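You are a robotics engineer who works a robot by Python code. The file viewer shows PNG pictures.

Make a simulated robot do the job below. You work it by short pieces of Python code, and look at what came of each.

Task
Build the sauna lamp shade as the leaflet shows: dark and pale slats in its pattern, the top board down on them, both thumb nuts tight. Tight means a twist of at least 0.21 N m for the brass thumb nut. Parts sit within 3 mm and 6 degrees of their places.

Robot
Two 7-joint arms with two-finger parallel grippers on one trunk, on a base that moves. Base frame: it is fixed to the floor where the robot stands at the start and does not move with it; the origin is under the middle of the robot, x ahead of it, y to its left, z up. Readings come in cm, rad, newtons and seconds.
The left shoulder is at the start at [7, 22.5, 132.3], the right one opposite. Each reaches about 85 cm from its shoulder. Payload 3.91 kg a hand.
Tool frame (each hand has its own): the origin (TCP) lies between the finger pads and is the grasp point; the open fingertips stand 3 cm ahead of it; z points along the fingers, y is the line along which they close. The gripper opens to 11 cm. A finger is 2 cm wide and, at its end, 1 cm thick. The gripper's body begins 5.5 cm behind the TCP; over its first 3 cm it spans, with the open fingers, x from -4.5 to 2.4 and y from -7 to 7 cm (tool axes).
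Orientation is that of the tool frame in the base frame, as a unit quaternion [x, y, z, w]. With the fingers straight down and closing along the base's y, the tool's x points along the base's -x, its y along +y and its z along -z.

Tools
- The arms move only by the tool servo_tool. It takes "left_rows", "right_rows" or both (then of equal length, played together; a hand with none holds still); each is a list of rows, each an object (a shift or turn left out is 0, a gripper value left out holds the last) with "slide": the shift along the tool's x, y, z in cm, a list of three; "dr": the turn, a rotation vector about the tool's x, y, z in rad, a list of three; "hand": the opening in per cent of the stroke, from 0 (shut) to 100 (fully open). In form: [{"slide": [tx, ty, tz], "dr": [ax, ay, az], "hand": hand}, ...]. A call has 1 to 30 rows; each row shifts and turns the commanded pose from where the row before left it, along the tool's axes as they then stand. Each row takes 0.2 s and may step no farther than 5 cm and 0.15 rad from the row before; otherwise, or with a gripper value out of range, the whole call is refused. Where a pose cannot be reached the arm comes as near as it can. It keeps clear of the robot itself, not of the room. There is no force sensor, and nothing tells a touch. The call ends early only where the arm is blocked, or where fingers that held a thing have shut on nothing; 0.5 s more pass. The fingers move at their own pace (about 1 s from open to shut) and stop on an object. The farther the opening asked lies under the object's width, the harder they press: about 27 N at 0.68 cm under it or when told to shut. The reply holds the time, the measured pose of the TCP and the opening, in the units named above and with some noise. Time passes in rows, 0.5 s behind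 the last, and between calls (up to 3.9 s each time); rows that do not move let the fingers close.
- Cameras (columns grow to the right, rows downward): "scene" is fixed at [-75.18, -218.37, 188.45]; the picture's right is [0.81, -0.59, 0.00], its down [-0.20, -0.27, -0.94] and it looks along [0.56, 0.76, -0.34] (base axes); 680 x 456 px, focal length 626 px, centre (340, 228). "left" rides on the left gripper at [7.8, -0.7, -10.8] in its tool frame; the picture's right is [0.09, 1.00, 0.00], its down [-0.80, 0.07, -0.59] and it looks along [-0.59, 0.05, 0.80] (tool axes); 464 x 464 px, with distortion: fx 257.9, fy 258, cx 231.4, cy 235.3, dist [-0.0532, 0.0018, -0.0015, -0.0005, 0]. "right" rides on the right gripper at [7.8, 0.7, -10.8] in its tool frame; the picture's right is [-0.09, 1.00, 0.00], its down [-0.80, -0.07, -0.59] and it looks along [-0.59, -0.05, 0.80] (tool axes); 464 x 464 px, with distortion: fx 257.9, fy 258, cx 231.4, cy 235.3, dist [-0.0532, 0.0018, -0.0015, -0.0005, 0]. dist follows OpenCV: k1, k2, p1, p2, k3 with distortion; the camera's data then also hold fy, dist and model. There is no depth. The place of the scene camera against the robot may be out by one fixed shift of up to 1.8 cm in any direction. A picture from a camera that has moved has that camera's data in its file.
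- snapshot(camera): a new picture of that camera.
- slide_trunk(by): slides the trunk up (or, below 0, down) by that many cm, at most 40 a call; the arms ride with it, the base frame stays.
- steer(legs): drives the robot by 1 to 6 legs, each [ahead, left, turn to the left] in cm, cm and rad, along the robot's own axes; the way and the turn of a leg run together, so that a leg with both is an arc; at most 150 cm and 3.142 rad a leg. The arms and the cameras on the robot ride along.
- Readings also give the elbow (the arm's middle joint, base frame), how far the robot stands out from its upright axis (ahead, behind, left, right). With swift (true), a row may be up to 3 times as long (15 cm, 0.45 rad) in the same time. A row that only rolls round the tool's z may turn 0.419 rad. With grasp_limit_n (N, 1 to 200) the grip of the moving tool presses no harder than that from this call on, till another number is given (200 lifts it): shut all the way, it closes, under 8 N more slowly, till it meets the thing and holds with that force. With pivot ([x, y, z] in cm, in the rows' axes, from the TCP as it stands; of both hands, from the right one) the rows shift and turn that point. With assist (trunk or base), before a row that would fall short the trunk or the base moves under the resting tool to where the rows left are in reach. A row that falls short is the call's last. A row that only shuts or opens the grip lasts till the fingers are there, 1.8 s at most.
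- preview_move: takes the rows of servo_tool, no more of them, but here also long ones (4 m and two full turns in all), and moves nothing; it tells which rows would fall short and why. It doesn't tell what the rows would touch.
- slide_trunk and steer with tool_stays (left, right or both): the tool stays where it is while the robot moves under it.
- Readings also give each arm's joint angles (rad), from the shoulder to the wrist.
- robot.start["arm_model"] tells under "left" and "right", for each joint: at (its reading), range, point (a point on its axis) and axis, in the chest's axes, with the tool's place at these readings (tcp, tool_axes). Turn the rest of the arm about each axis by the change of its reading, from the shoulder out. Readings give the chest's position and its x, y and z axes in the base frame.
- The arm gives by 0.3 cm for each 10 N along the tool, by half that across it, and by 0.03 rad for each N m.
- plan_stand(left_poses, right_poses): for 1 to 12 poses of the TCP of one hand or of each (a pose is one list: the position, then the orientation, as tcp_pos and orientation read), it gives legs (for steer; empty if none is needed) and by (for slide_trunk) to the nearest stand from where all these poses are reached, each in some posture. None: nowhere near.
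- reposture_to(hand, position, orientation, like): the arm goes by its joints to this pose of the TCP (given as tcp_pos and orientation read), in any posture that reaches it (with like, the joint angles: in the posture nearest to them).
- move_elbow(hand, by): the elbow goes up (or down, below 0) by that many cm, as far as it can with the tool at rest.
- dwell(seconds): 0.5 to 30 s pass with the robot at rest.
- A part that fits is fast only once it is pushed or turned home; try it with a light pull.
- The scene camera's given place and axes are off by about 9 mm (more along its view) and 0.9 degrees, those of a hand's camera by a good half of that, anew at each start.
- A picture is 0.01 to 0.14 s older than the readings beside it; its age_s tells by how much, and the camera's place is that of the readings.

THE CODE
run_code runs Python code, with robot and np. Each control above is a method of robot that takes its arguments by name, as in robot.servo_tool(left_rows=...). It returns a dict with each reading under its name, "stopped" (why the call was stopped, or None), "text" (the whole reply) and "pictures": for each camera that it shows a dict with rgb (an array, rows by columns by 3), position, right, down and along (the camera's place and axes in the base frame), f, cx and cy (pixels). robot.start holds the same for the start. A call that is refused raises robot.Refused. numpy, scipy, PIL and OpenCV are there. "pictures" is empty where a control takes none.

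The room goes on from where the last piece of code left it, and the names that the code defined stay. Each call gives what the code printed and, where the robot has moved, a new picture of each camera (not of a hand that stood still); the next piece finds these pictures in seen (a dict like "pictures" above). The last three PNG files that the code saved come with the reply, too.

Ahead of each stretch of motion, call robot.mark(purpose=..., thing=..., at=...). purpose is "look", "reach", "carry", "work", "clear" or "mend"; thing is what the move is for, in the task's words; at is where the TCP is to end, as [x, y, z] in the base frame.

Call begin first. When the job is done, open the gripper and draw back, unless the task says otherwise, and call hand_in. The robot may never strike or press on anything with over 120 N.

Request:
begin()

```text
The code runs in /workdir/runs/start0.
time: 0.0
left_tcp_pos: [51.13, -0.32, 117.47]
left_orientation: [0.0, 1.0, 0.001, 0.0]
left_finger_gap: 11.0
left_joint angles: [2.028, 0.113, -1.847, 1.349, -1.459, 0.489, 2.77]
left_elbow: [34.01, 24.3, 144.71]
right_tcp_pos: [22.68, -69.4, 114.79]
right_orientation: [-0.001, 1.0, 0.001, 0.0]
right_finger_gap: 11.03
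right_joint angles: [0.45, 2.14, -0.892, 1.421, -1.279, 0.555, 1.138]
right_elbow: [1.59, -48.53, 146.32]
trunk travel left (down, up): [-81.8, 12.2]
robot x, y, heading: [-0.12, 0.12, 0.006]
stands out: [56.1, 26.5, 30.7, 76.5]
chest position: [0.48, -0.38, 132.3]
chest axes: [[1.0, 0.0, -0.0031], [0.0, 1.0, 0.0027], [0.0031, -0.0027, 1.0]]
at 0 s; pictures: scene, right, left
```

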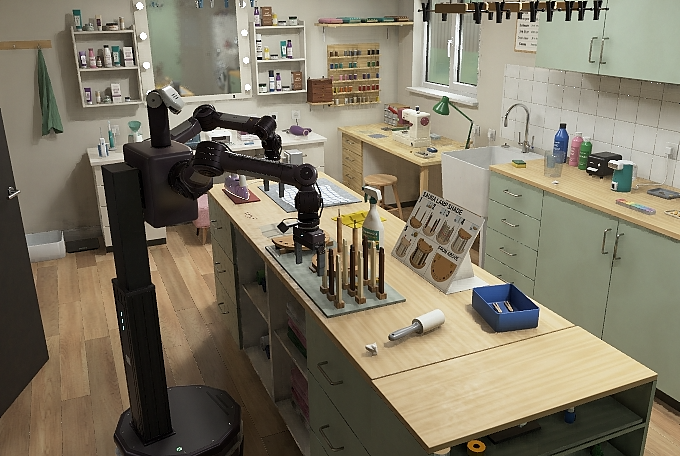

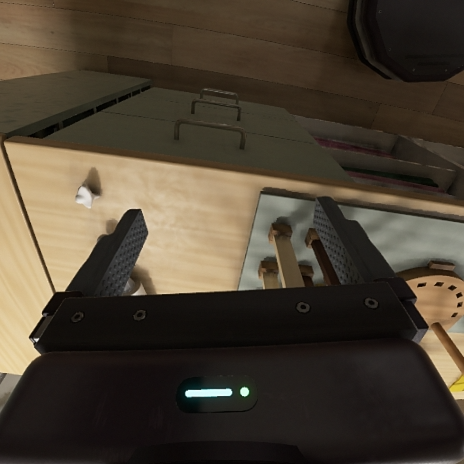

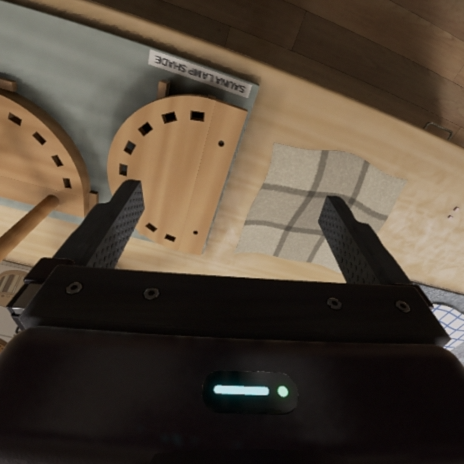

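```python
import numpy as np, cv2
from PIL import Image
print(robot.start.keys())
P=robot.start['pictures']
for k,v in P.items():
    print(k,{a:(b if a!='rgb' else b.shape) for a,b in v.items()})
def zoom(p,box,s,fn):
    im=Image.fromarray(p['rgb']).crop(box)
    im=im.resize((int(im.width*s),int(im.height*s)),Image.LANCZOS); im.save(fn)
zoom(P['scene'],(240,170,560,370),4,'a.png')
zoom(P['scene'],(380,180,500,300),8,'b.png')
print(robot.start['arm_model'])
```

```text
dict_keys(['stopped', 'text', 'time', 'left_tcp_pos', 'left_orientation', 'left_finger_gap', 'left_joint angles', 'left_elbow', 'right_tcp_pos', 'right_orientation', 'right_finger_gap', 'right_joint angles', 'right_elbow', 'trunk travel left (down, up)', 'robot x, y, heading', 'stands out', 'chest position', 'chest axes', 'pictures', 'arm_model'])
scene {'position': array([ -75.18, -218.37,  188.45]), 'right': array([ 0.8052, -0.593 ,  0.    ]), 'down': array([-0.2005, -0.2722, -0.9411]), 'along': array([ 0.5581,  0.7578, -0.3381]), 'f': 626.4, 'cx': 340.0, 'cy': 228.0, 'age_s': 0.114, 'rgb': (456, 680, 3)}
right {'position': array([ 14.76, -68.91, 125.69]), 'right': array([0.0903, 0.9959, 0.001 ]), 'down': array([ 0.8008, -0.0732,  0.5945]), 'along': array([ 0.5921, -0.0528, -0.8041]), 'f': 257.9, 'cx': 231.4, 'cy': 235.3, 'fy': 258.0, 'dist': array([-0.0532,  0.0018, -0.0015, -0.0005,  0.    ]), 'model': 'radial', 'age_s': 0.122, 'rgb': (464, 464, 3)}
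left {'position': array([ 43.59,  -1.03, 128.44]), 'right': array([-8.750e-02,  9.961e-01,  2.000e-04]), 'down': array([0.8007, 0.0701, 0.595 ]), 'along': array([ 0.5926,  0.0522, -0.8038]), 'f': 257.9, 'cx': 231.4, 'cy': 235.3, 'fy': 258.0, 'dist': array([-0.0532,  0.0018, -0.0015, -0.0005,  0.    ]), 'model': 'radial', 'age_s': 0.102, 'rgb': (464, 464, 3)}
{'left': {'at': [2.02825, 0.11292, -1.84673, 1.34844, -1.45962, 0.48869, 2.77054], 'range': [[-1.15192, 2.96706], [-0.40143, 2.56563], [-2.56563, 2.56563], [0.03491, 2.51327], [-1.46608, 1.46608], [-2.00713, 2.00713], [-3.00197, 3.00197]], 'point': [[6.58, 15.86, 0.0], [6.58, 22.86, -0.02], [14.59, 23.89, 3.95], [33.72, 24.37, 12.83], [47.02, -0.87, 11.18], [50.35, 0.38, 4.57], [50.38, 0.36, -0.93]], 'axis': [[0.0, -1.0, 0.0027], [-0.4445, 0.0024, 0.8958], [-0.8901, -0.1139, -0.4414], [0.4002, 0.2684, -0.8763], [-0.82, -0.322, -0.4731], [-0.3623, 0.9321, -0.0065], [-0.0063, 0.0045, 1.0]], 'slides': [False, False, False, False, False, False, False], 'tcp': [50.47, 0.29, -14.43], 'tool_axes': [[-1.0, 0.0003, -0.0063], [0.0003, 1.0, -0.0045], [0.0063, -0.0045, -1.0]]}, 'right': {'at': [0.44942, 2.13995, -0.89186, 1.4214, -1.27863, 0.55484, 1.13761], 'range': [[-1.15192, 2.96706], [-0.40143, 2.56563], [-2.56563, 2.56563], [0.03491, 2.51327], [-1.46608, 1.46608], [-2.00713, 2.00713], [-3.00197, 3.00197]], 'point': [[6.58, -15.14, 0.08], [6.58, -22.14, 0.1], [4.46, -29.71, 4.48], [1.22, -48.21, 14.08], [23.49, -65.16, 8.36], [21.87, -68.77, 1.99], [21.9, -68.8, -3.51]], 'axis': [[0.0, -1.0, 0.0027], [-0.8993, -0.0012, -0.4373], [-0.2357, -0.841, 0.487], [0.4686, 0.3407, 0.8151], [-0.3597, -0.7691, 0.5283], [0.9076, -0.4197, 0.0069], [0.0056, -0.0045, -1.0]], 'slides': [False, False, False, False, False, False, False], 'tcp':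 [21.97, -68.86, -17.01], 'tool_axes': [[-1.0, 0.0, -0.0056], [0.0, 1.0, -0.0045], [0.0056, -0.0045, -1.0]]}}
at 0 s; pictures: a.png, b.png
```

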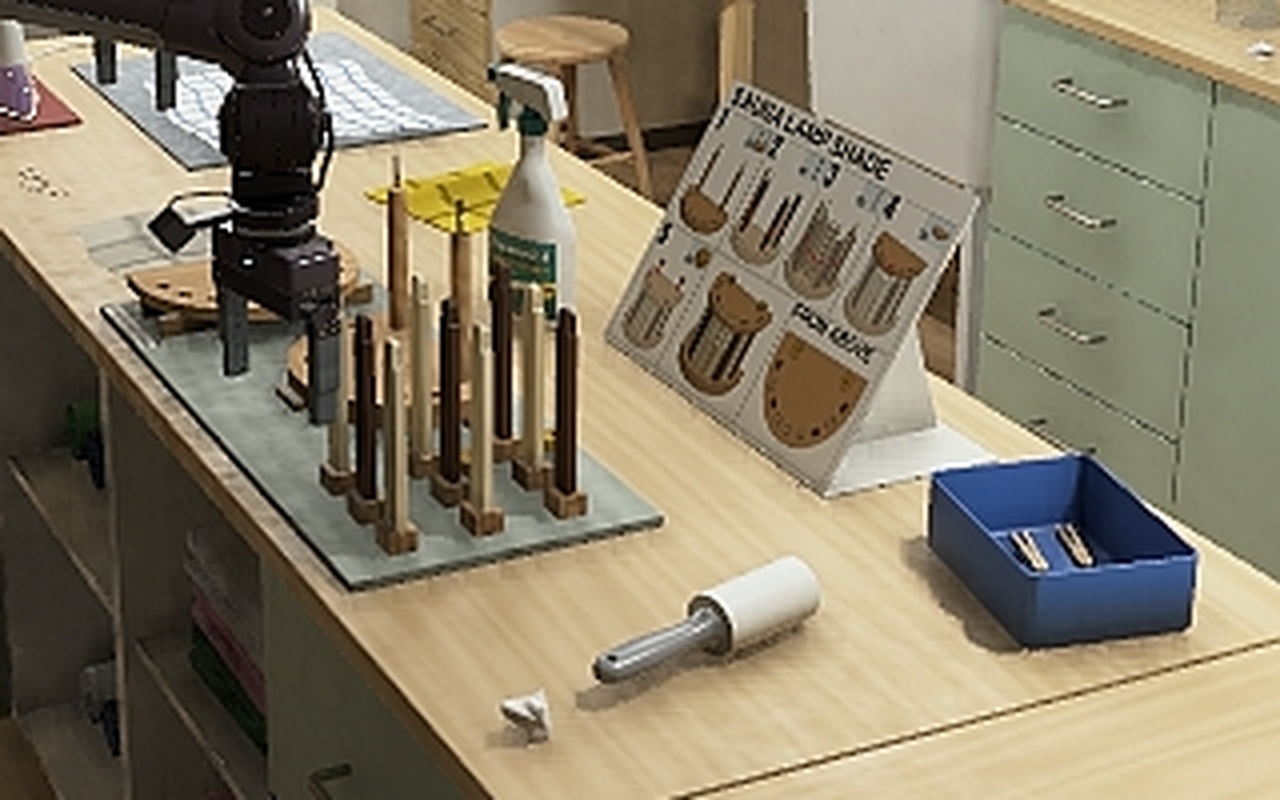

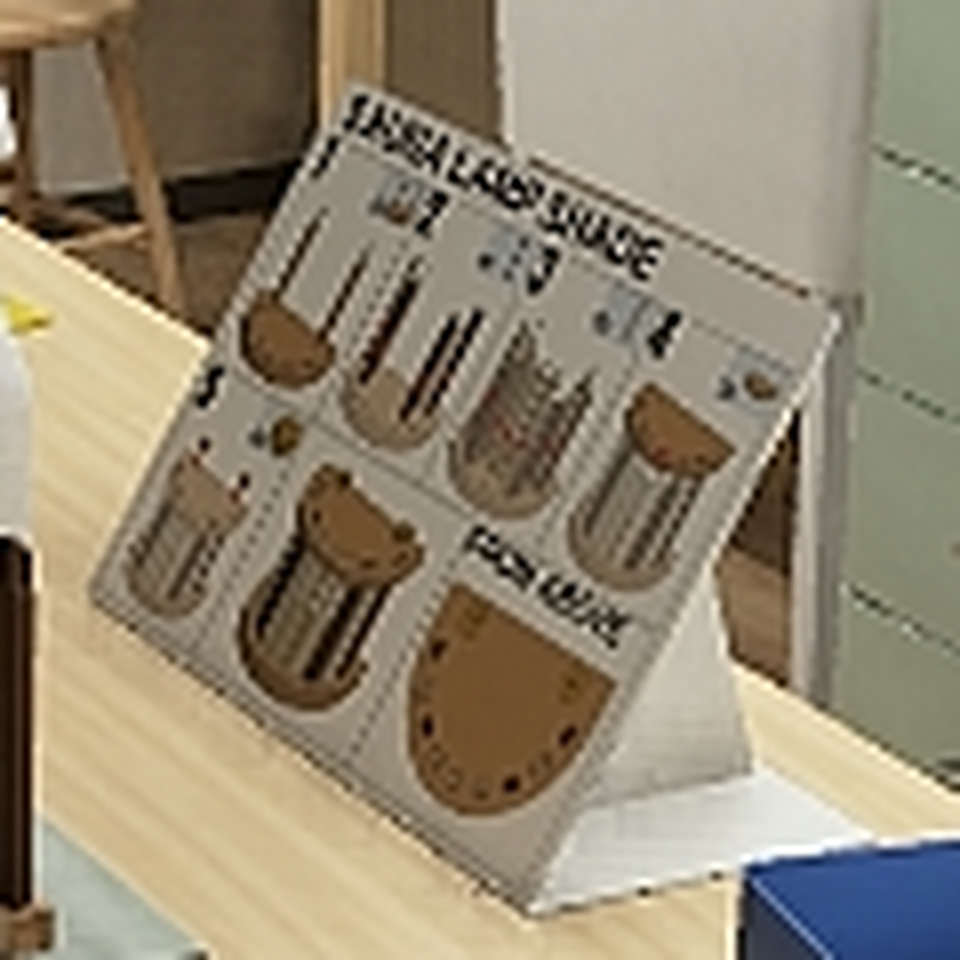

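```python
from scipy.spatial.transform import Rotation as Rot
np.set_printoptions(precision=3,suppress=True,linewidth=150)
def Kof(p): return np.array([[p['f'],0,p['cx']],[0,p.get('fy',p['f']),p['cy']],[0,0,1.]])
def Dof(p): return np.array(p.get('dist',np.zeros(5)),float)
def Rof(p):
    R=np.array([p['right'],p['down'],p['along']]).T
    u,s,vt=np.linalg.svd(R); return u@vt
def ray(p,uv):
    n=cv2.undistortPoints(np.array(uv,float).reshape(-1,1,2),Kof(p),Dof(p)).reshape(-1,2)[0]
    d=Rof(p)@np.array([n[0],n[1],1]); return np.array(p['position'],float),d/np.linalg.norm(d)
def onz(p,uv,z):
    o,d=ray(p,uv); return o+d*(z-o[2])/d[2]
def proj(p,X):
    X=np.array(X,float).reshape(-1,3)
    Xc=(X-p['position'])@Rof(p)
    uv,_=cv2.projectPoints(Xc,np.zeros(3),np.zeros(3),Kof(p),Dof(p)); return uv.reshape(-1,2)
def tri(obs):
    A=np.zeros((3,3));b=np.zeros(3)
    rs=[ray(p,uv) for p,uv in obs]
    for o,d in rs:
        M=np.eye(3)-np.outer(d,d);A+=M;b+=M@o
    X=np.linalg.solve(A,b)
    return X,[round(float(np.linalg.norm(np.cross(X-o,d))),2) for o,d in rs]
S0,R0,L0=P['scene'],P['right'],P['left']
print(tri([(S0,(327.5,316.5)),(R0,(263,189))]))
print(tri([(S0,(265,247)),(L0,(258,84))]))
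print(tri([(S0,(372,379)),(R0,(4,139))]))
print(tri([(S0,(371,349)),(R0,(86,196))]))
ims=[robot.snapshot(camera='scene') for i in range(8)]
print(ims[0].keys(), ims[0]['text'],ims[-1]['text'])
zoom(L0,(0,0,300,300),4,'a.png');zoom(R0,(232,150,464,400),4,'b.png')
```

```text
(array([ 32.44 , -65.599,  90.074]), [0.26, 0.26])
(array([47.326,  2.716, 89.703]), [0.22, 0.22])
(array([  21.577, -102.163,   89.265]), [0.03, 0.03])
(array([ 30.036, -91.954,  91.424]), [0.61, 0.61])
dict_keys(['stopped', 'text', 'taken', 'pictures']) taken taken
at 0 s; pictures: a.png, b.png
```

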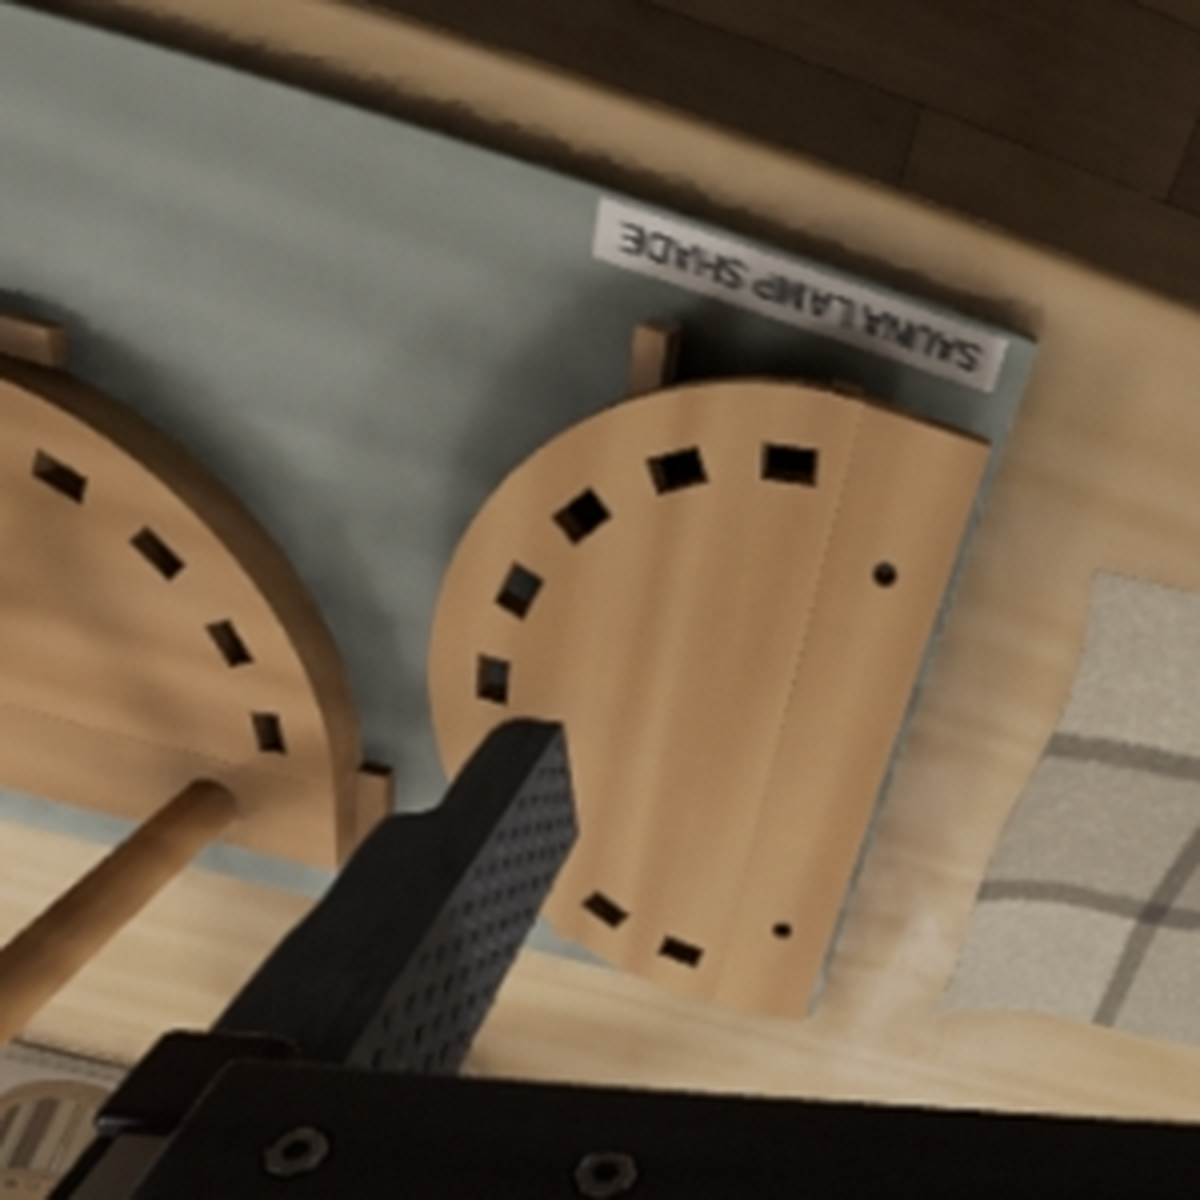

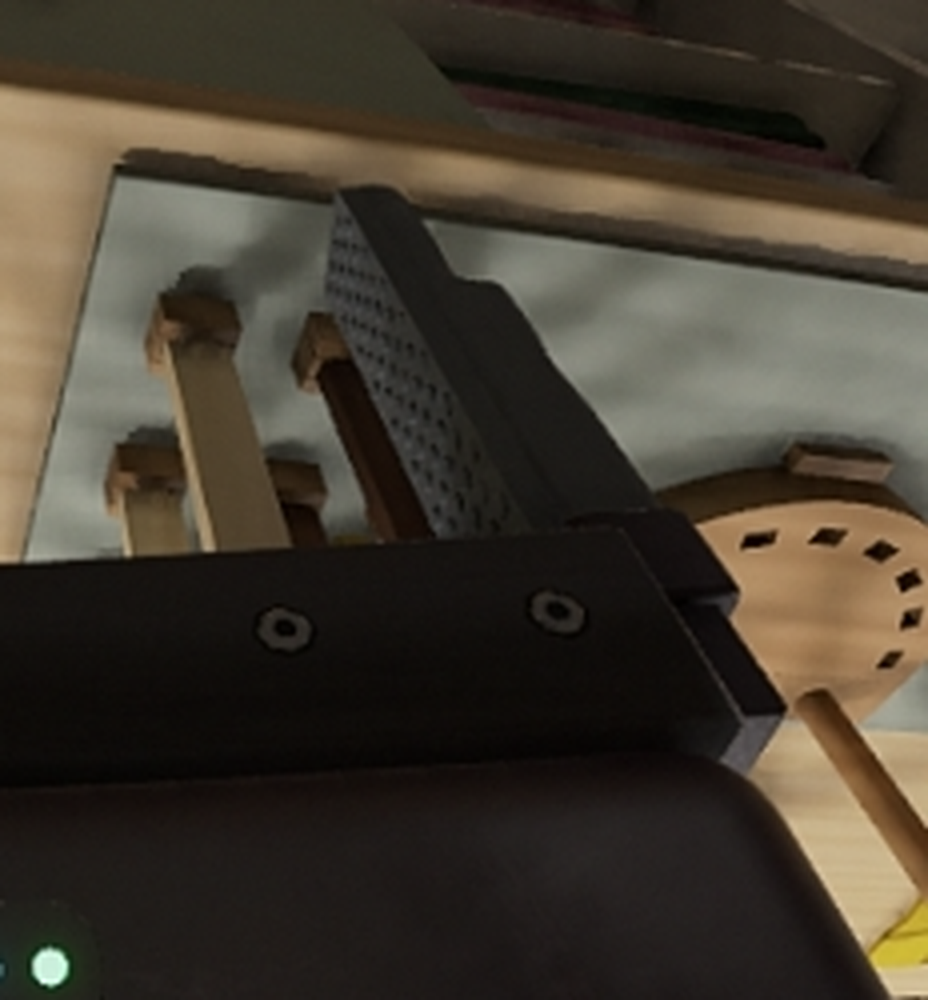

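```python
def snap(cam,n=6):
    ps=[robot.snapshot(camera=cam)['pictures'][cam] for i in range(n)]
    p=dict(ps[-1]); 
    f=np.mean([q['rgb'].astype(np.float32) for q in ps],0)
    p['flt']=f; p['rgb']=np.clip(f+0.5,0,255).astype(np.uint8)
    for k in ['position','right','down','along']:
        p[k]=np.mean([q[k] for q in ps],0)
    p['possd']=np.std([q['position'] for q in ps],0)
    return p
S0=snap('scene',16);L0=snap('left',8);R0=snap('right',8)
print(L0['possd'],L0['position'],R0['position'])
zoom(S0,(305,200,415,320),10,'a.png')
# rectify leaflet
src=np.float32([[380+355/8,180+85/8],[380+840/8,180+318/8],[380+530/8,180+915/8],[380+90/8,180+598/8]])-0.5
H=cv2.getPerspectiveTransform(src,np.float32([[0,0],[1200,0],[1200,900],[0,900]]))
Image.fromarray(cv2.warpPerspective(S0['rgb'],H,(1200,900),flags=cv2.INTER_CUBIC)).save('b.png')
for uv in [(391.2,254.7),(446.2,294.3),(405.5,300),(339,304),(360,299),(381.5,295),(324,289),(373,255)]:
    print(uv,onz(S0,uv,90))
```

```text
[0. 0. 0.] [ 43.59  -1.03 128.44] [ 14.76 -68.91 125.69]
(391.2, 254.7) [ 85.003 -36.748  90.   ]
(446.2, 294.3) [ 76.281 -77.018  90.   ]
(405.5, 300) [ 61.43  -71.777  90.   ]
(339, 304) [ 40.729 -60.399  90.   ]
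(360, 299) [ 49.016 -61.65   90.   ]
(381.5, 295) [ 57.206 -63.681  90.   ]
(324, 289) [ 43.49  -47.367  90.   ]
(373, 255) [ 78.705 -32.518  90.   ]
at 0 s; pictures: a.png, b.png
```

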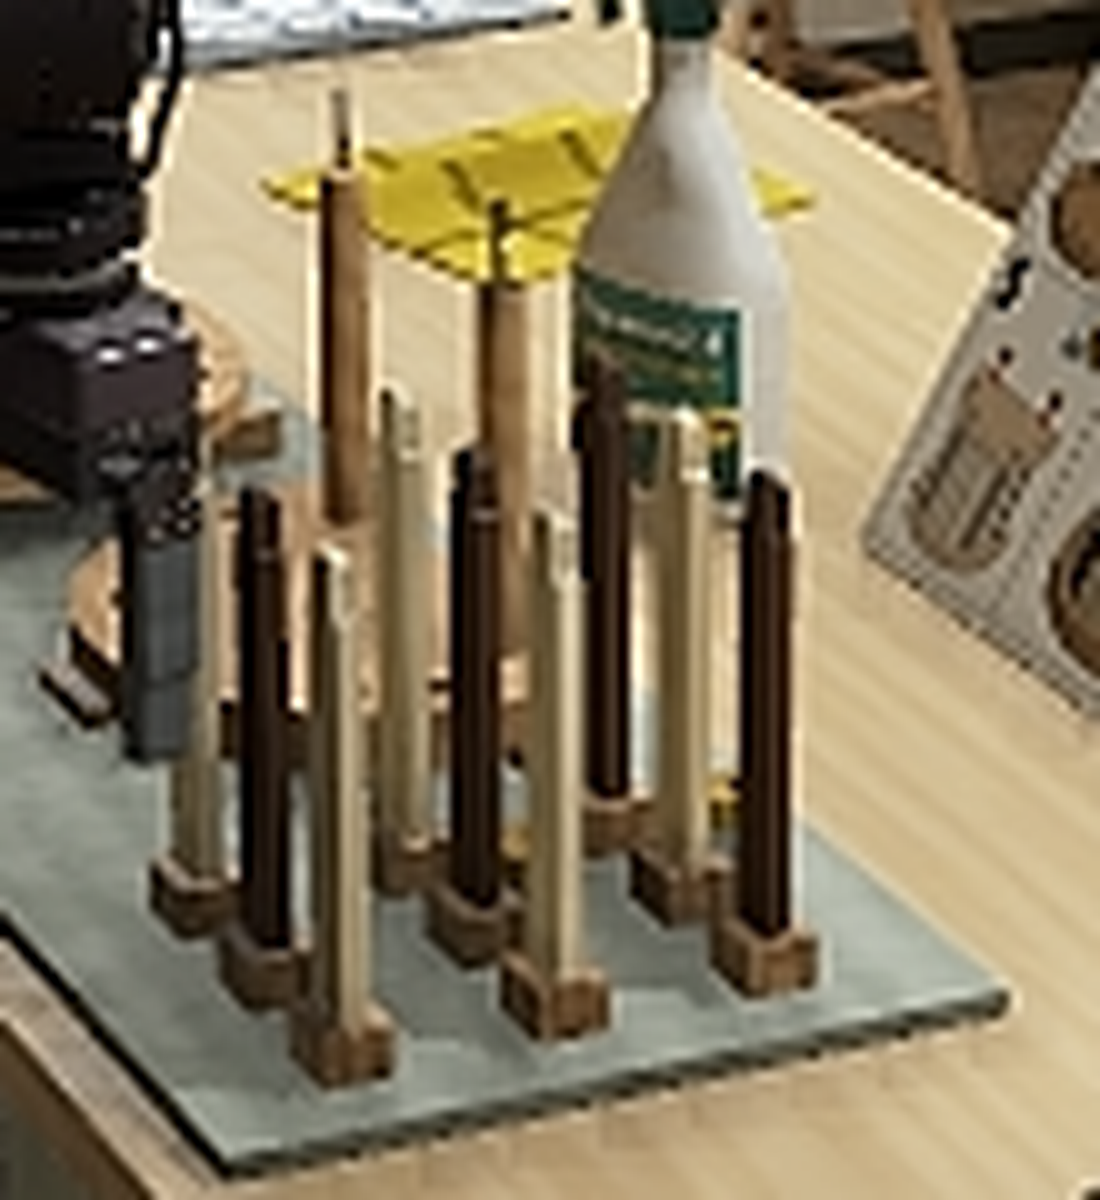

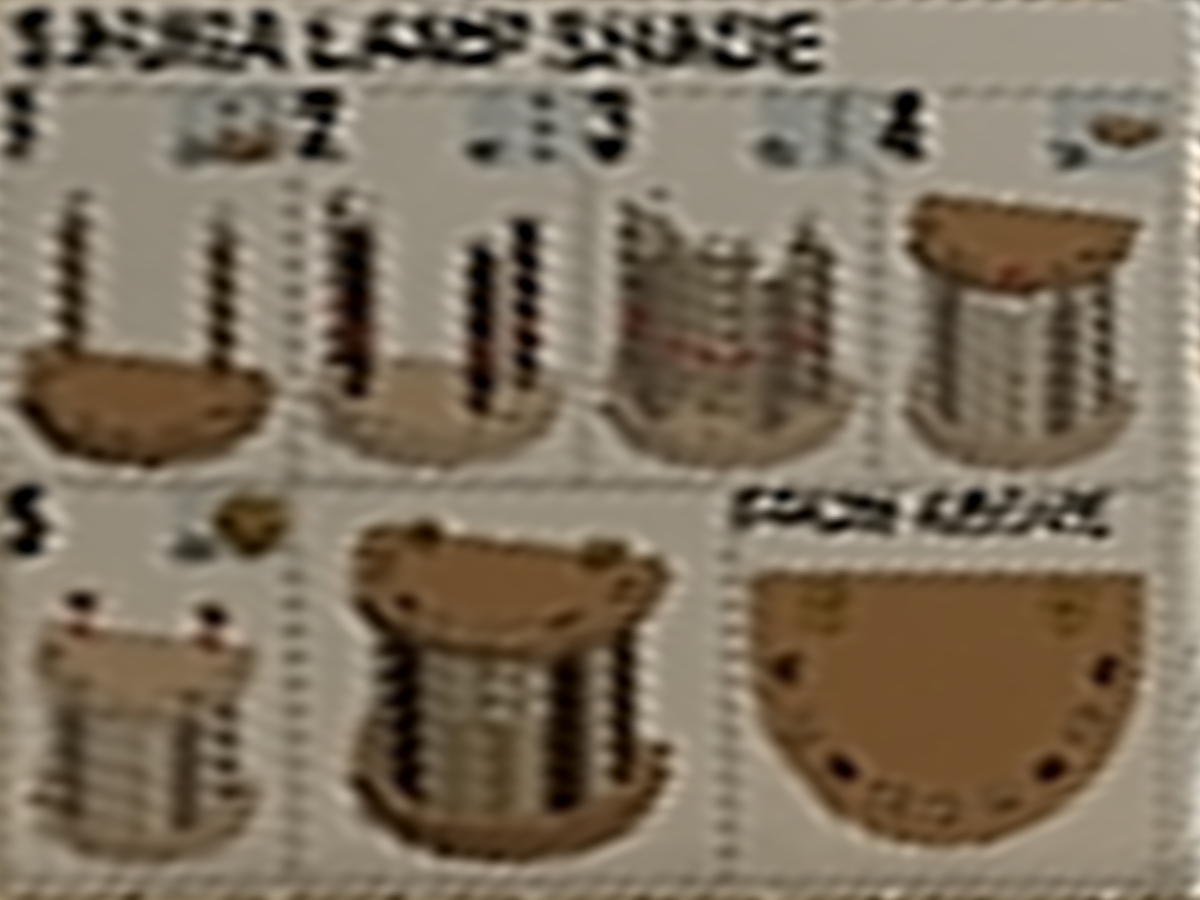

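```python
O=np.array([32.44,-65.6,0]); v_=np.array([47.326-32.44,2.716+65.6,0]); print(np.linalg.norm(v_)); v_/=np.linalg.norm(v_); u_=np.array([v_[1],-v_[0],0]); z_=np.array([0,0,1.])
print(np.degrees(np.arctan2(u_[1],u_[0])))
def M(u,v,z): return O+u*u_+v*v_+z*z_
def toM(X): X=np.array(X)-O; return np.array([X@u_,X@v_,X[2]])
def ortho(p,z,ur,vr,s=30,fn=None,grid=1):
    # image: up = +u, left = +v
    us=np.arange(ur[1],ur[0],-1/s); vs=np.arange(vr[1],vr[0],-1/s)
    V,U=np.meshgrid(vs,us)
    X=O+U[...,None]*u_+V[...,None]*v_+z*z_
    uv=proj2(p,X.reshape(-1,3)).reshape(U.shape+(2,)).astype(np.float32)
    im=cv2.remap(p['rgb'],uv[...,0],uv[...,1],cv2.INTER_CUBIC)
    if grid:
        for u in range(int(np.ceil(ur[0])),int(ur[1])+1):
            y=int(round((ur[1]-u)*s)); cv2.line(im,(0,y),(12 if u%5 else im.shape[1],y),(0,255,255),1)
            if u%5==0 or s>50: cv2.putText(im,str(u),(14,y-2),0,0.5,(255,255,0),1)
        for v in range(int(np.ceil(vr[0])),int(vr[1])+1):
            x=int(round((vr[1]-v)*s)); cv2.line(im,(x,0),(x,12 if v%5 else im.shape[0]),(0,255,255),1)
            if v%5==0 or s>50: cv2.putText(im,str(v),(x+2,26),0,0.5,(255,255,0),1)
    if fn: Image.fromarray(im).save(fn)
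    return im
def proj2(p,X):
    X=np.array(X,float).reshape(-1,3)
    Xc=(X-p['position'])@Rof(p); x=Xc[:,0]/Xc[:,2];y=Xc[:,1]/Xc[:,2]
    k1,k2,p1,p2,k3=Dof(p); r2=x*x+y*y; f=1+k1*r2+k2*r2*r2
    xd=x*f+2*p1*x*y+p2*(r2+2*x*x); yd=y*f+p1*(r2+2*y*y)+2*p2*x*y
    return np.stack([p['f']*xd+p['cx'],p.get('fy',p['f'])*yd+p['cy']],1)
ortho(L0,93.5,(-5,32),(30,75),25,'a.png')
ortho(S0,90,(-5,50),(-10,80),14,'b.png')
zoom(S0,(258,215,348,285),12,'c.png')
print(toM(tri([(S0,(305+34.5-.5,200+52.0-.5)),(L0,(52,200))])[0]))
```

```text
69.91901638324154
-12.292556485401937
[23.696 44.181 93.28 ]
at 0 s; pictures: a.png, b.png, c.png
```

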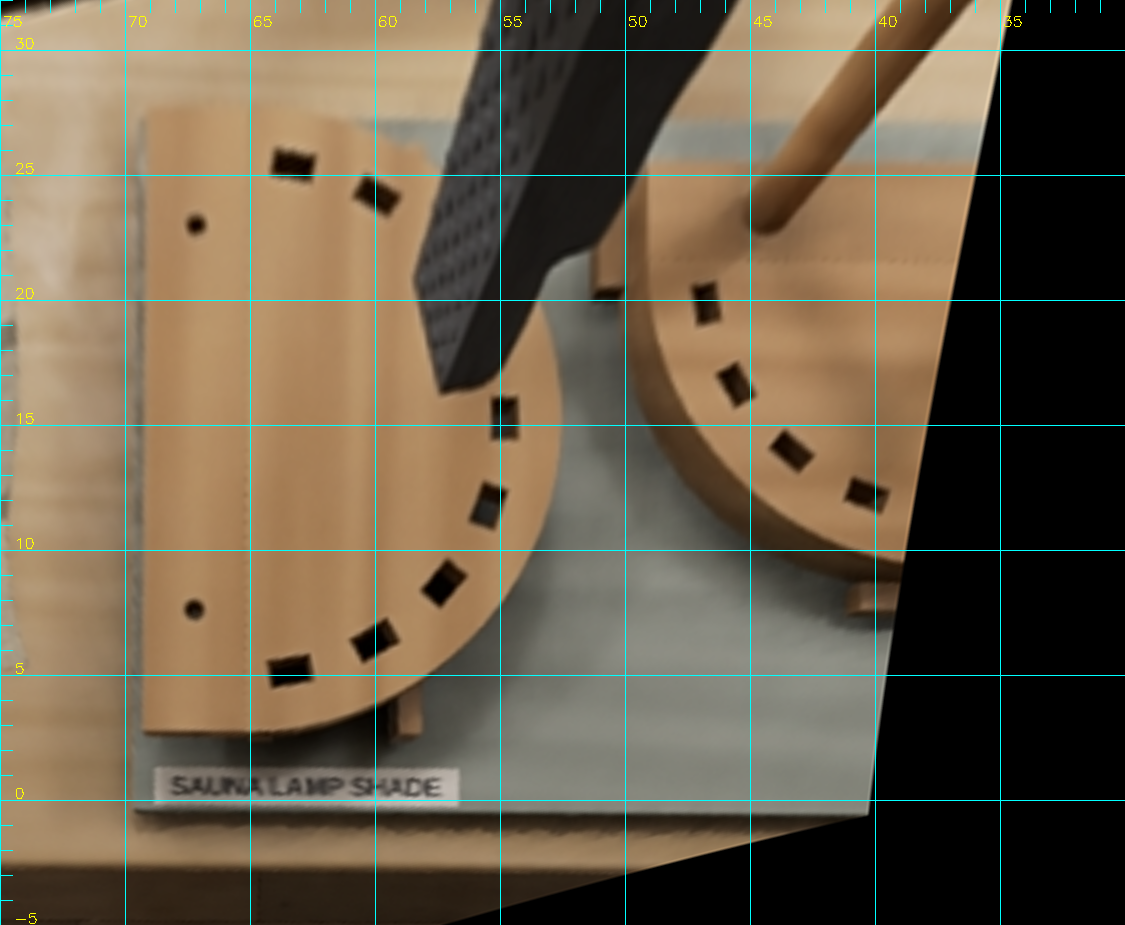

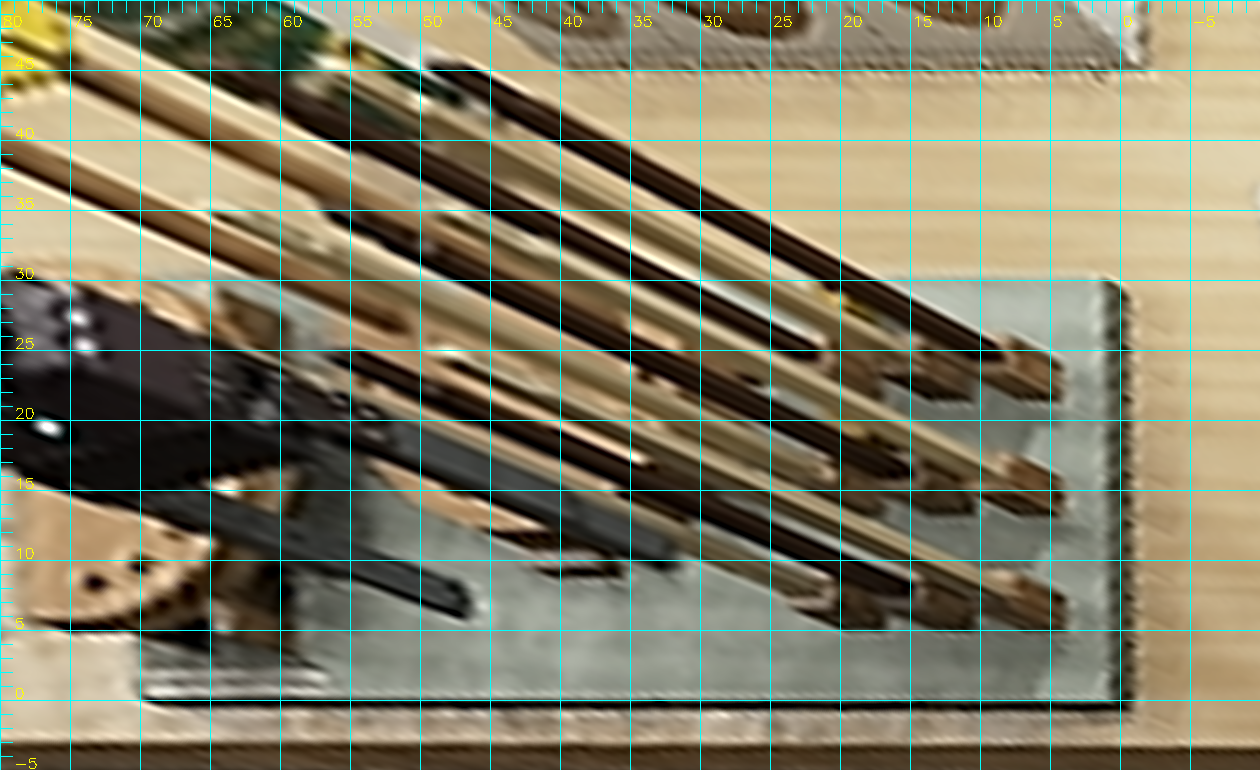

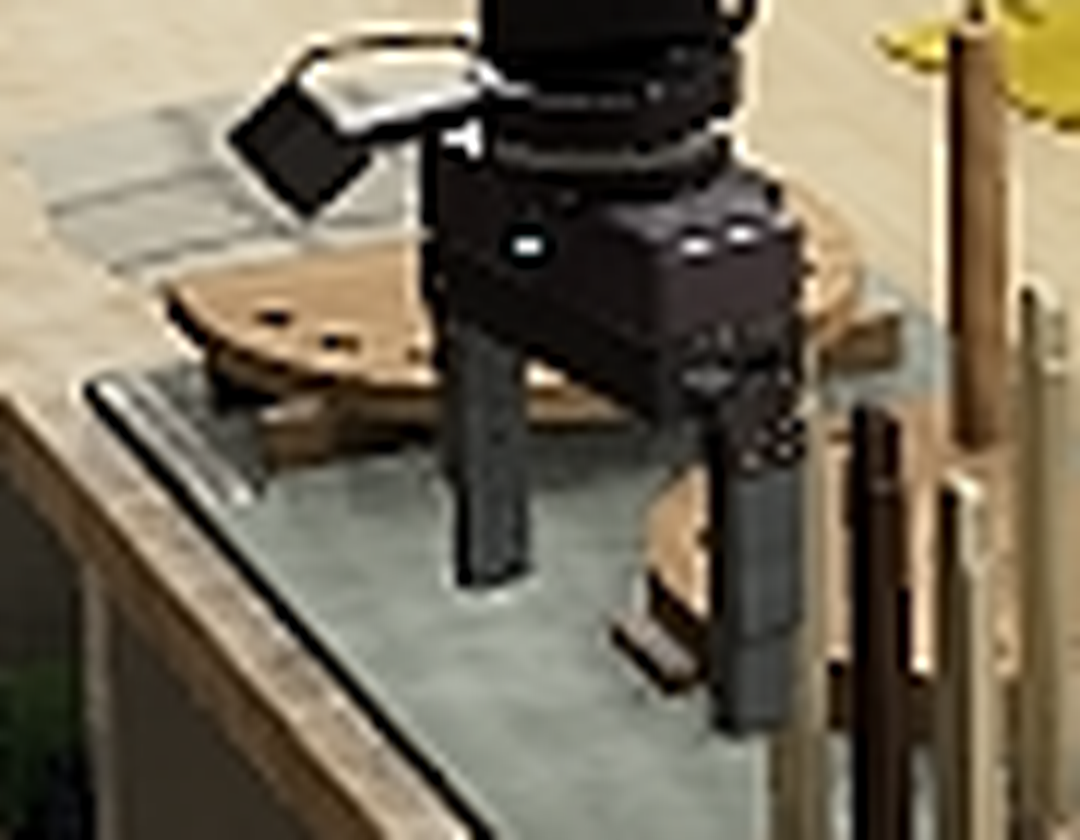

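```python
def sp(x,y): return (305+x/10-.5,200+y/10-.5)
def height(p,uv,xy):
    o,d=ray(p,uv); t=((xy[:2]-o[:2])@d[:2])/(d[:2]@d[:2]); return (o+t*d)
hold={'p00':((342,1068),(332,545)),'d01':((270,990),(258,490)),'p02':((197,918),None),'p10':((556,1022),(553,508)),'d11':((478,948),(473,450)),'p12':((410,880),(398,392)),'d20':((765,980),(768,472)),'p21':((682,907),(680,410)),'d22':((608,838),(605,355))}
for k,(b,t) in hold.items():
    X=onz(S0,sp(*b),90); print(k,toM(X), toM(height(S0,sp(*t),X)) if t else '')
X=M(23.7,44.2,93.3)
print(toM(height(S0,sp(342,175),X)),toM(height(S0,sp(338,90),X)))
print(toM(onz(S0,sp(515,845),91)),toM(onz(S0,sp(722,800),91)))
zoom(R0,(20,180,180,360),6,'a.png');zoom(R0,(290,180,450,360),6,'b.png')
```

```text
p00 [ 6.184  5.287 90.   ] [  5.891   5.416 109.456]
d01 [ 6.318 11.863 90.   ] [  6.019  11.99  109.032]
p02 [ 6.232 18.346 90.   ] 
p10 [14.462  5.459 90.   ] [ 14.181   5.596 109.369]
d11 [14.483 11.934 90.   ] [ 14.21   12.063 109.18 ]
p12 [14.627 18.126 90.   ] [ 14.186  18.328 109.181]
d20 [22.686  5.424 90.   ] [ 22.4     5.577 109.371]
p21 [22.716 11.992 90.   ] [ 22.35   12.181 109.364]
d22 [22.897 18.447 90.   ] [ 22.565  18.612 109.223]
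[ 23.53   44.276 108.03 ] [ 23.386  44.339 111.596]
[18.527 17.359 91.   ] [27.319 17.801 91.   ]
at 0 s; pictures: a.png, b.png
```

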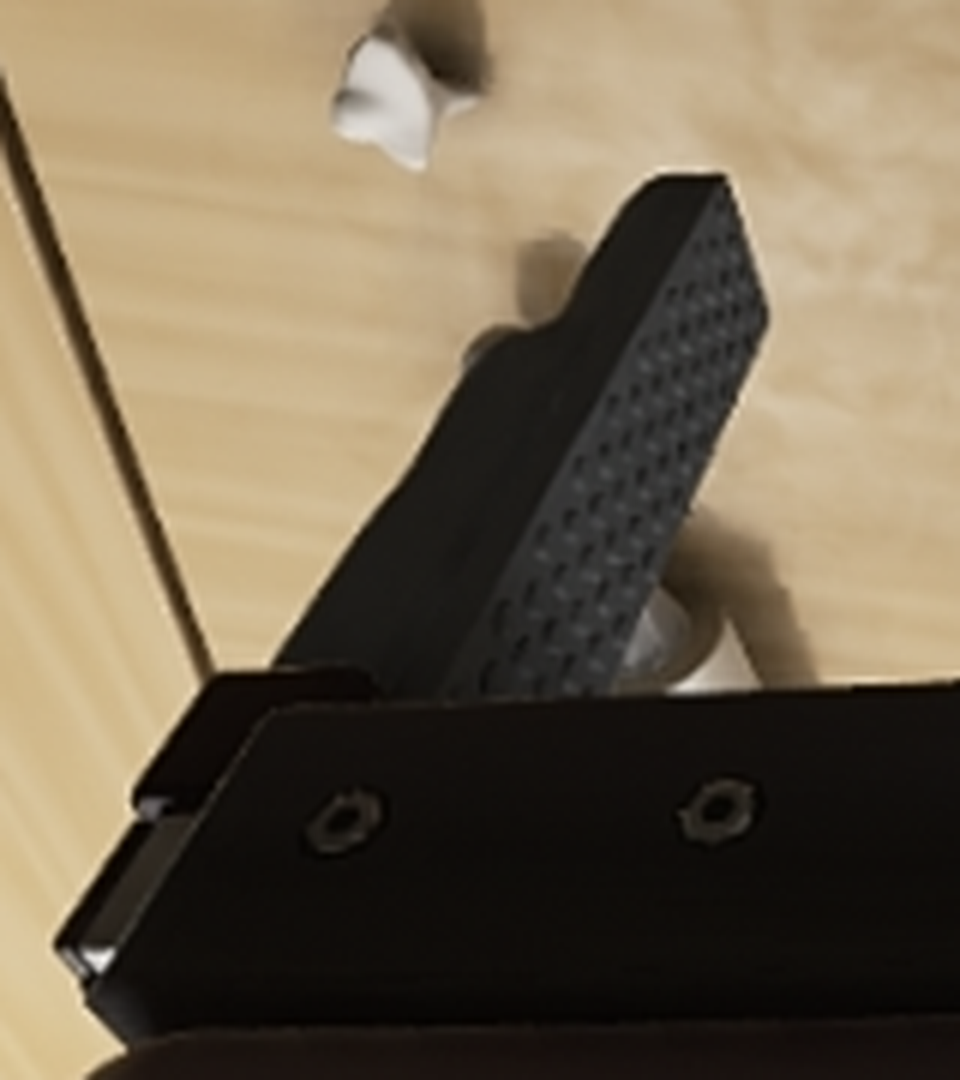

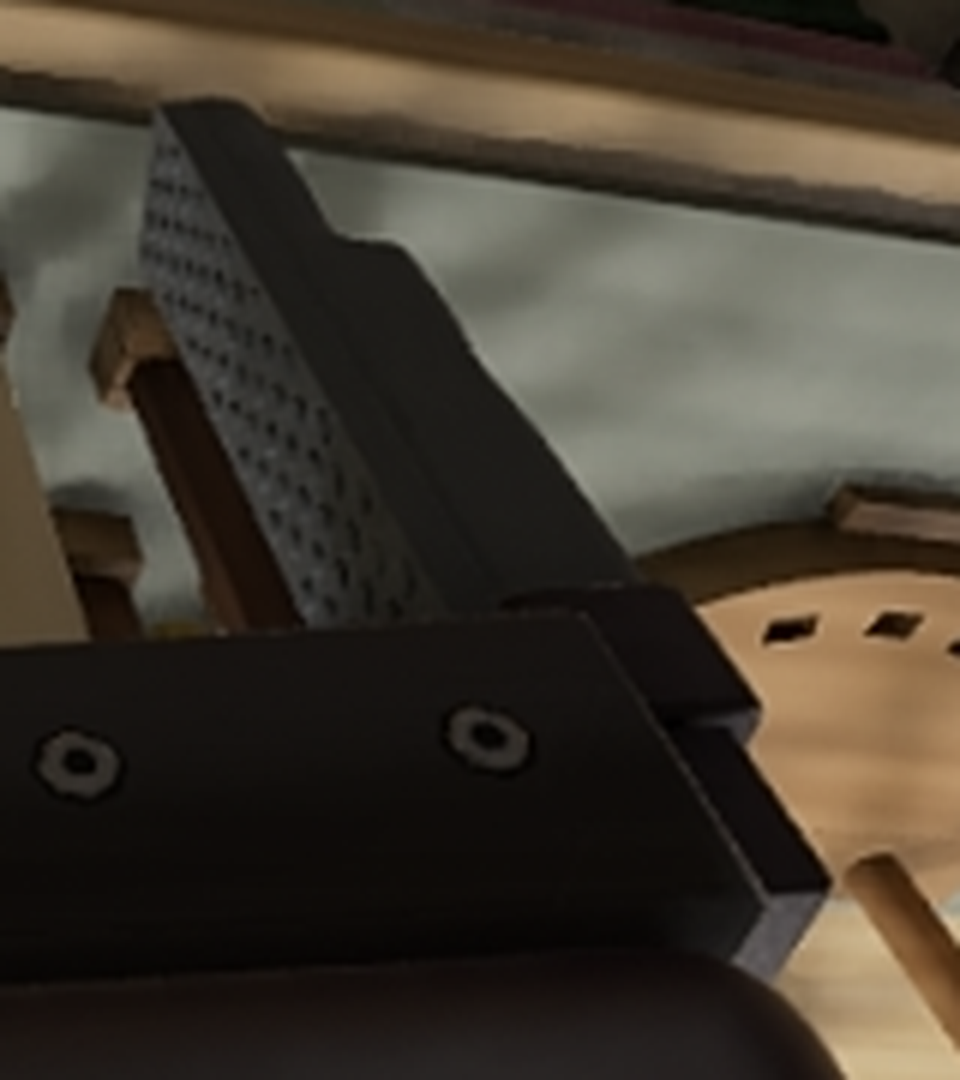

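```python
from scipy.spatial.transform import Slerp
AM=robot.start['arm_model']
def fk(hand,q,chest_p,chest_ax):
    m=AM[hand]; R=np.eye(3); t=np.zeros(3)
    for i in range(7):
        a=np.array(m['axis'][i]);a=a/np.linalg.norm(a);pt=np.array(m['point'][i])
        Ri=Rot.from_rotvec(a*(q[i]-m['at'][i])).as_matrix()
        t=t+R@(pt-Ri@pt); R=R@Ri
    C=np.array(chest_ax).T
    return np.array(chest_p)+C@(R@np.array(m['tcp'])+t), C@R@np.array(m['tool_axes']).T
def Rdown(yaw_deg):
    a=np.radians(yaw_deg); x=np.array([np.cos(a),np.sin(a),0]); z=np.array([0,0,-1.]); return np.array([x,np.cross(z,x),z]).T
# nominal mounts
MNT={}
for h,p in (('left',L0),('right',R0)):
    Rt=Rot.from_quat(robot.start[h+'_orientation']).as_matrix()
    print(h,Rt.T@Rof(p), Rt.T@(p['position']-robot.start[h+'_tcp_pos']))
cmd={h:[np.array(robot.start[h+'_tcp_pos']),Rot.from_quat(robot.start[h+'_orientation']).as_matrix(),100.] for h in ('left','right')}
LOG=[robot.start]
def path_rows(start,wps,vmax=3.0,wmax=0.13,blend=0.0,nmin=2,ease=True):
    # wps: list of (pos,R,hand); smooth timing along a polyline with rounded corners
    pts=[(np.array(start[0],float),start[1],start[2])]
    for w in wps:
        pts.append((np.array(w[0],float),pts[-1][1] if w[1] is None else w[1],pts[-1][2] if len(w)<3 or w[2] is None else w[2]))
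    T=[0]
    for a,b in zip(pts,pts[1:]):
        T.append(T[-1]+max(np.linalg.norm(b[0]-a[0])/vmax,Rot.from_matrix(a[1].T@b[1]).magnitude()/wmax,1e-3))
    T=np.array(T); L=T[-1]
    sl=Slerp(T,Rot.from_matrix(np.array([p[1] for p in pts])))
    PP=np.array([p[0] for p in pts]); HH=np.array([p[2] for p in pts],float)
    n=max(nmin,int(np.ceil(L+(1.2 if ease else 0))))
    w=np.ones(n)
    if ease and n>=3: w[0]=w[-1]=0.4
    s=np.cumsum(w)/w.sum()*L; s[-1]=L
    def pos(t): return np.array([np.interp(t,T,PP[:,k]) for k in range(3)])
    out=[]
    for t in s:
        b=min(blend/vmax,t,L-t)
        p=np.mean([pos(t+d) for d in np.linspace(-b,b,9)],0)
        out.append((p,sl(min(t,L)).as_matrix(),float(np.interp(t,T,HH))))
    return out
def to_rows(start,poses):
    rows=[];p,R,h=start
    for q,Q,hh in poses:
        r={'slide':(R.T@(q-p)).tolist(),'dr':Rot.from_matrix(R.T@Q).as_rotvec().tolist()}
        if abs(hh-h)>1e-6: r['hand']=float(hh)
        rows.append(r);p,R,h=q,Q,hh
    return rows
def report(r,hands=('right',)):
    for h in hands:
        Rm=Rot.from_quat(r[h+'_orientation']).as_matrix()
        print(h,'t',r['time'],'stop',r['stopped'],'cmdM',toM(cmd[h][0]),'meas-cmd',toM(r[h+'_tcp_pos'])-toM(cmd[h][0]),'rot',Rot.from_matrix(cmd[h][1].T@Rm).as_rotvec(),'gap',r[h+'_finger_gap'])
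        f=fk(h,r[h+'_joint angles'],r['chest position'],r['chest axes'])
        s='   q %s fk-cmd %s'%(r[h+'_joint angles'],toM(f[0])-toM(cmd[h][0]))
        if h in r['pictures']:
            c=r['pictures'][h]['position']-Rm@np.array([7.8,0.7 if h=='right' else -0.7,-10.8]); s+=' cam-cmd %s'%(toM(c)-toM(cmd[h][0]))
        print(s,'chest',r['chest position'])
def play(right=None,left=None,**kw):
    a={}
    if right is not None and left is not None:
        n=max(len(right),len(left)); right=right+[right[-1]]*(n-len(right)); left=left+[left[-1]]*(n-len(left))
    if right is not None: a['right_rows']=to_rows(cmd['right'],right)
    if left is not None: a['left_rows']=to_rows(cmd['left'],left)
    r=robot.servo_tool(**a,**kw)
    hs=[]
    if right is not None: cmd['right']=list(right[-1]);hs.append('right')
    if left is not None: cmd['left']=list(left[-1]);hs.append('left')
    r['cmd']={h:list(cmd[h]) for h in cmd}
    LOG.append(r); report(r,hs)
    if r['stopped']: print(r['text'])
    return r
YAW0=np.degrees(np.arctan2(-v_[1],-v_[0]))%360; print(YAW0,toM(cmd['right'][0]))
mid=(M(4.5,2.5,118),Rdown(235),62)
hov=(M(14.3,12,115),Rdown(YAW0),42)
ps=path_rows(cmd['right'],[mid])
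print(robot.preview_move(right_rows=to_rows(cmd['right'],[mid,hov,(M(20,46.7,114),Rdown(YAW0-80),42),(M(20,26.3,109),Rdown(YAW0+80),42),(M(22.6,5.4,109),Rdown(YAW0),42)]))['text'])
robot.mark(purpose='reach',thing='dark slat',at=M(14.3,12,108).tolist())
r=play(right=ps); print(r['text'])
R1=snap('right')
```

```text
left [[ 0.087 -0.801 -0.593]
 [ 0.996  0.071  0.051]
 [ 0.002 -0.595  0.804]] [  7.54   -0.688 -10.971]
right [[-0.092 -0.801 -0.592]
 [ 0.996 -0.074 -0.056]
 [ 0.001 -0.595  0.804]] [  7.919   0.528 -10.899]
257.7074435145981 [ -8.727  -5.791 114.79 ]
right hand would fall short: row 3, 4, 5 (row 3: joint 1, 2, 5 at its end (1 is at the shoulder); short by 6.4 cm and 0.244 rad; another posture of the arm reaches the last pose; with assist the robot looks for a place from which the rows are in reach)
right t 3.4 stop None cmdM [  4.5   2.5 118. ] meas-cmd [-0.214 -0.092  0.08 ] rot [-0.005 -0.003 -0.   ] gap 6.77
   q [-0.206, 2.276, -0.384, 1.36, -1.08, 0.803, 0.543] fk-cmd [-0.492  0.175  0.396] chest [0.62, -0.31, 132.35]
time: 3.4
left_tcp_pos: [51.12, -0.33, 117.52]
left_orientation: [0.0, 1.0, 0.001, -0.001]
left_finger_gap: 11.0
left_joint angles: [2.03, 0.112, -1.845, 1.349, -1.463, 0.49, 2.772]
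left_elbow: [34.1, 24.2, 145.33]
right_tcp_pos: [37.14, -64.16, 118.08]
right_orientation: [-0.462, 0.887, 0.003, 0.0]
right_finger_gap: 6.77
right_joint angles: [-0.206, 2.276, -0.384, 1.36, -1.08, 0.803, 0.543]
right_elbow: [12.55, -45.66, 149.99]
right joints allow a turn about the tool's z of: [2.618, -4.014]
trunk travel left (down, up): [-81.8, 12.2]
robot x, y, heading: [-0.12, 0.12, 0.006]
stands out: [56.1, 26.5, 30.7, 72.8]
chest position: [0.62, -0.31, 132.35]
chest axes: [[1.0, 0.0, -0.0038], [0.0, 1.0, 0.0024], [0.0038, -0.0024, 1.0]]
at 3 s; pictures: scene, right
```

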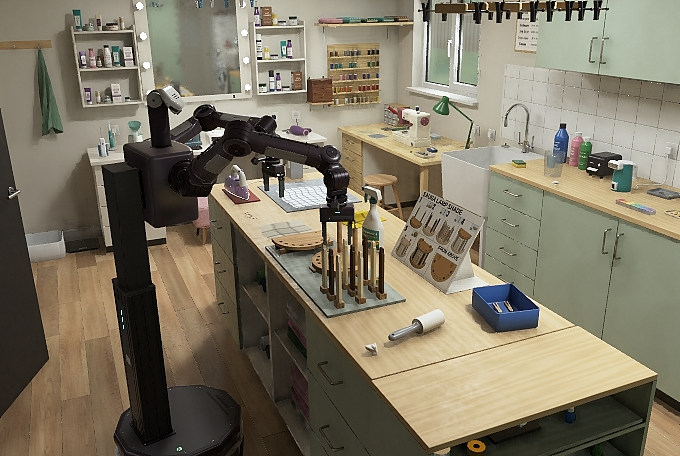

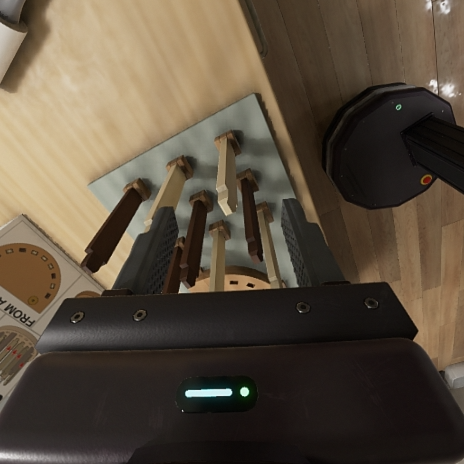

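```python
zoom(R1,(70,110,300,310),5,'a.png');zoom(R1,(0,205,110,400),6,'b.png')
print(r['pictures'].keys(), {k:v for k,v in R1.items() if k not in('rgb','flt')})
Rm=Rot.from_quat(r['right_orientation']).as_matrix()
print(Rm.T@(R1['position']-r['right_tcp_pos']), Rm.T@Rof(R1))
print({k:v for k,v in seen['right'].items() if k!='rgb'})
S1=snap('scene',8); zoom(S1,(258,215,348,285),12,'c.png')
```

```text
dict_keys([]) {'position': array([ 32.  , -70.33, 128.94]), 'right': array([-0.766,  0.643,  0.003]), 'down': array([0.518, 0.614, 0.596]), 'along': array([ 0.381,  0.458, -0.803]), 'f': 257.9, 'cx': 231.4, 'cy': 235.3, 'fy': 258.0, 'dist': array([-0.053,  0.002, -0.002, -0.001,  0.   ]), 'model': 'radial', 'age_s': 0.108, 'possd': array([0., 0., 0.])}
[  7.972   0.733 -10.878] [[-0.088 -0.802 -0.591]
 [ 0.996 -0.069 -0.055]
 [ 0.003 -0.594  0.805]]
{'position': array([ 32.  , -70.33, 128.94]), 'right': array([-0.766,  0.643,  0.003]), 'down': array([0.518, 0.614, 0.596]), 'along': array([ 0.381,  0.458, -0.803]), 'f': 257.9, 'cx': 231.4, 'cy': 235.3, 'fy': 258.0, 'dist': array([-0.053,  0.002, -0.002, -0.001,  0.   ]), 'model': 'radial', 'age_s': 0.108}
at 3 s; pictures: a.png, b.png, c.png
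```

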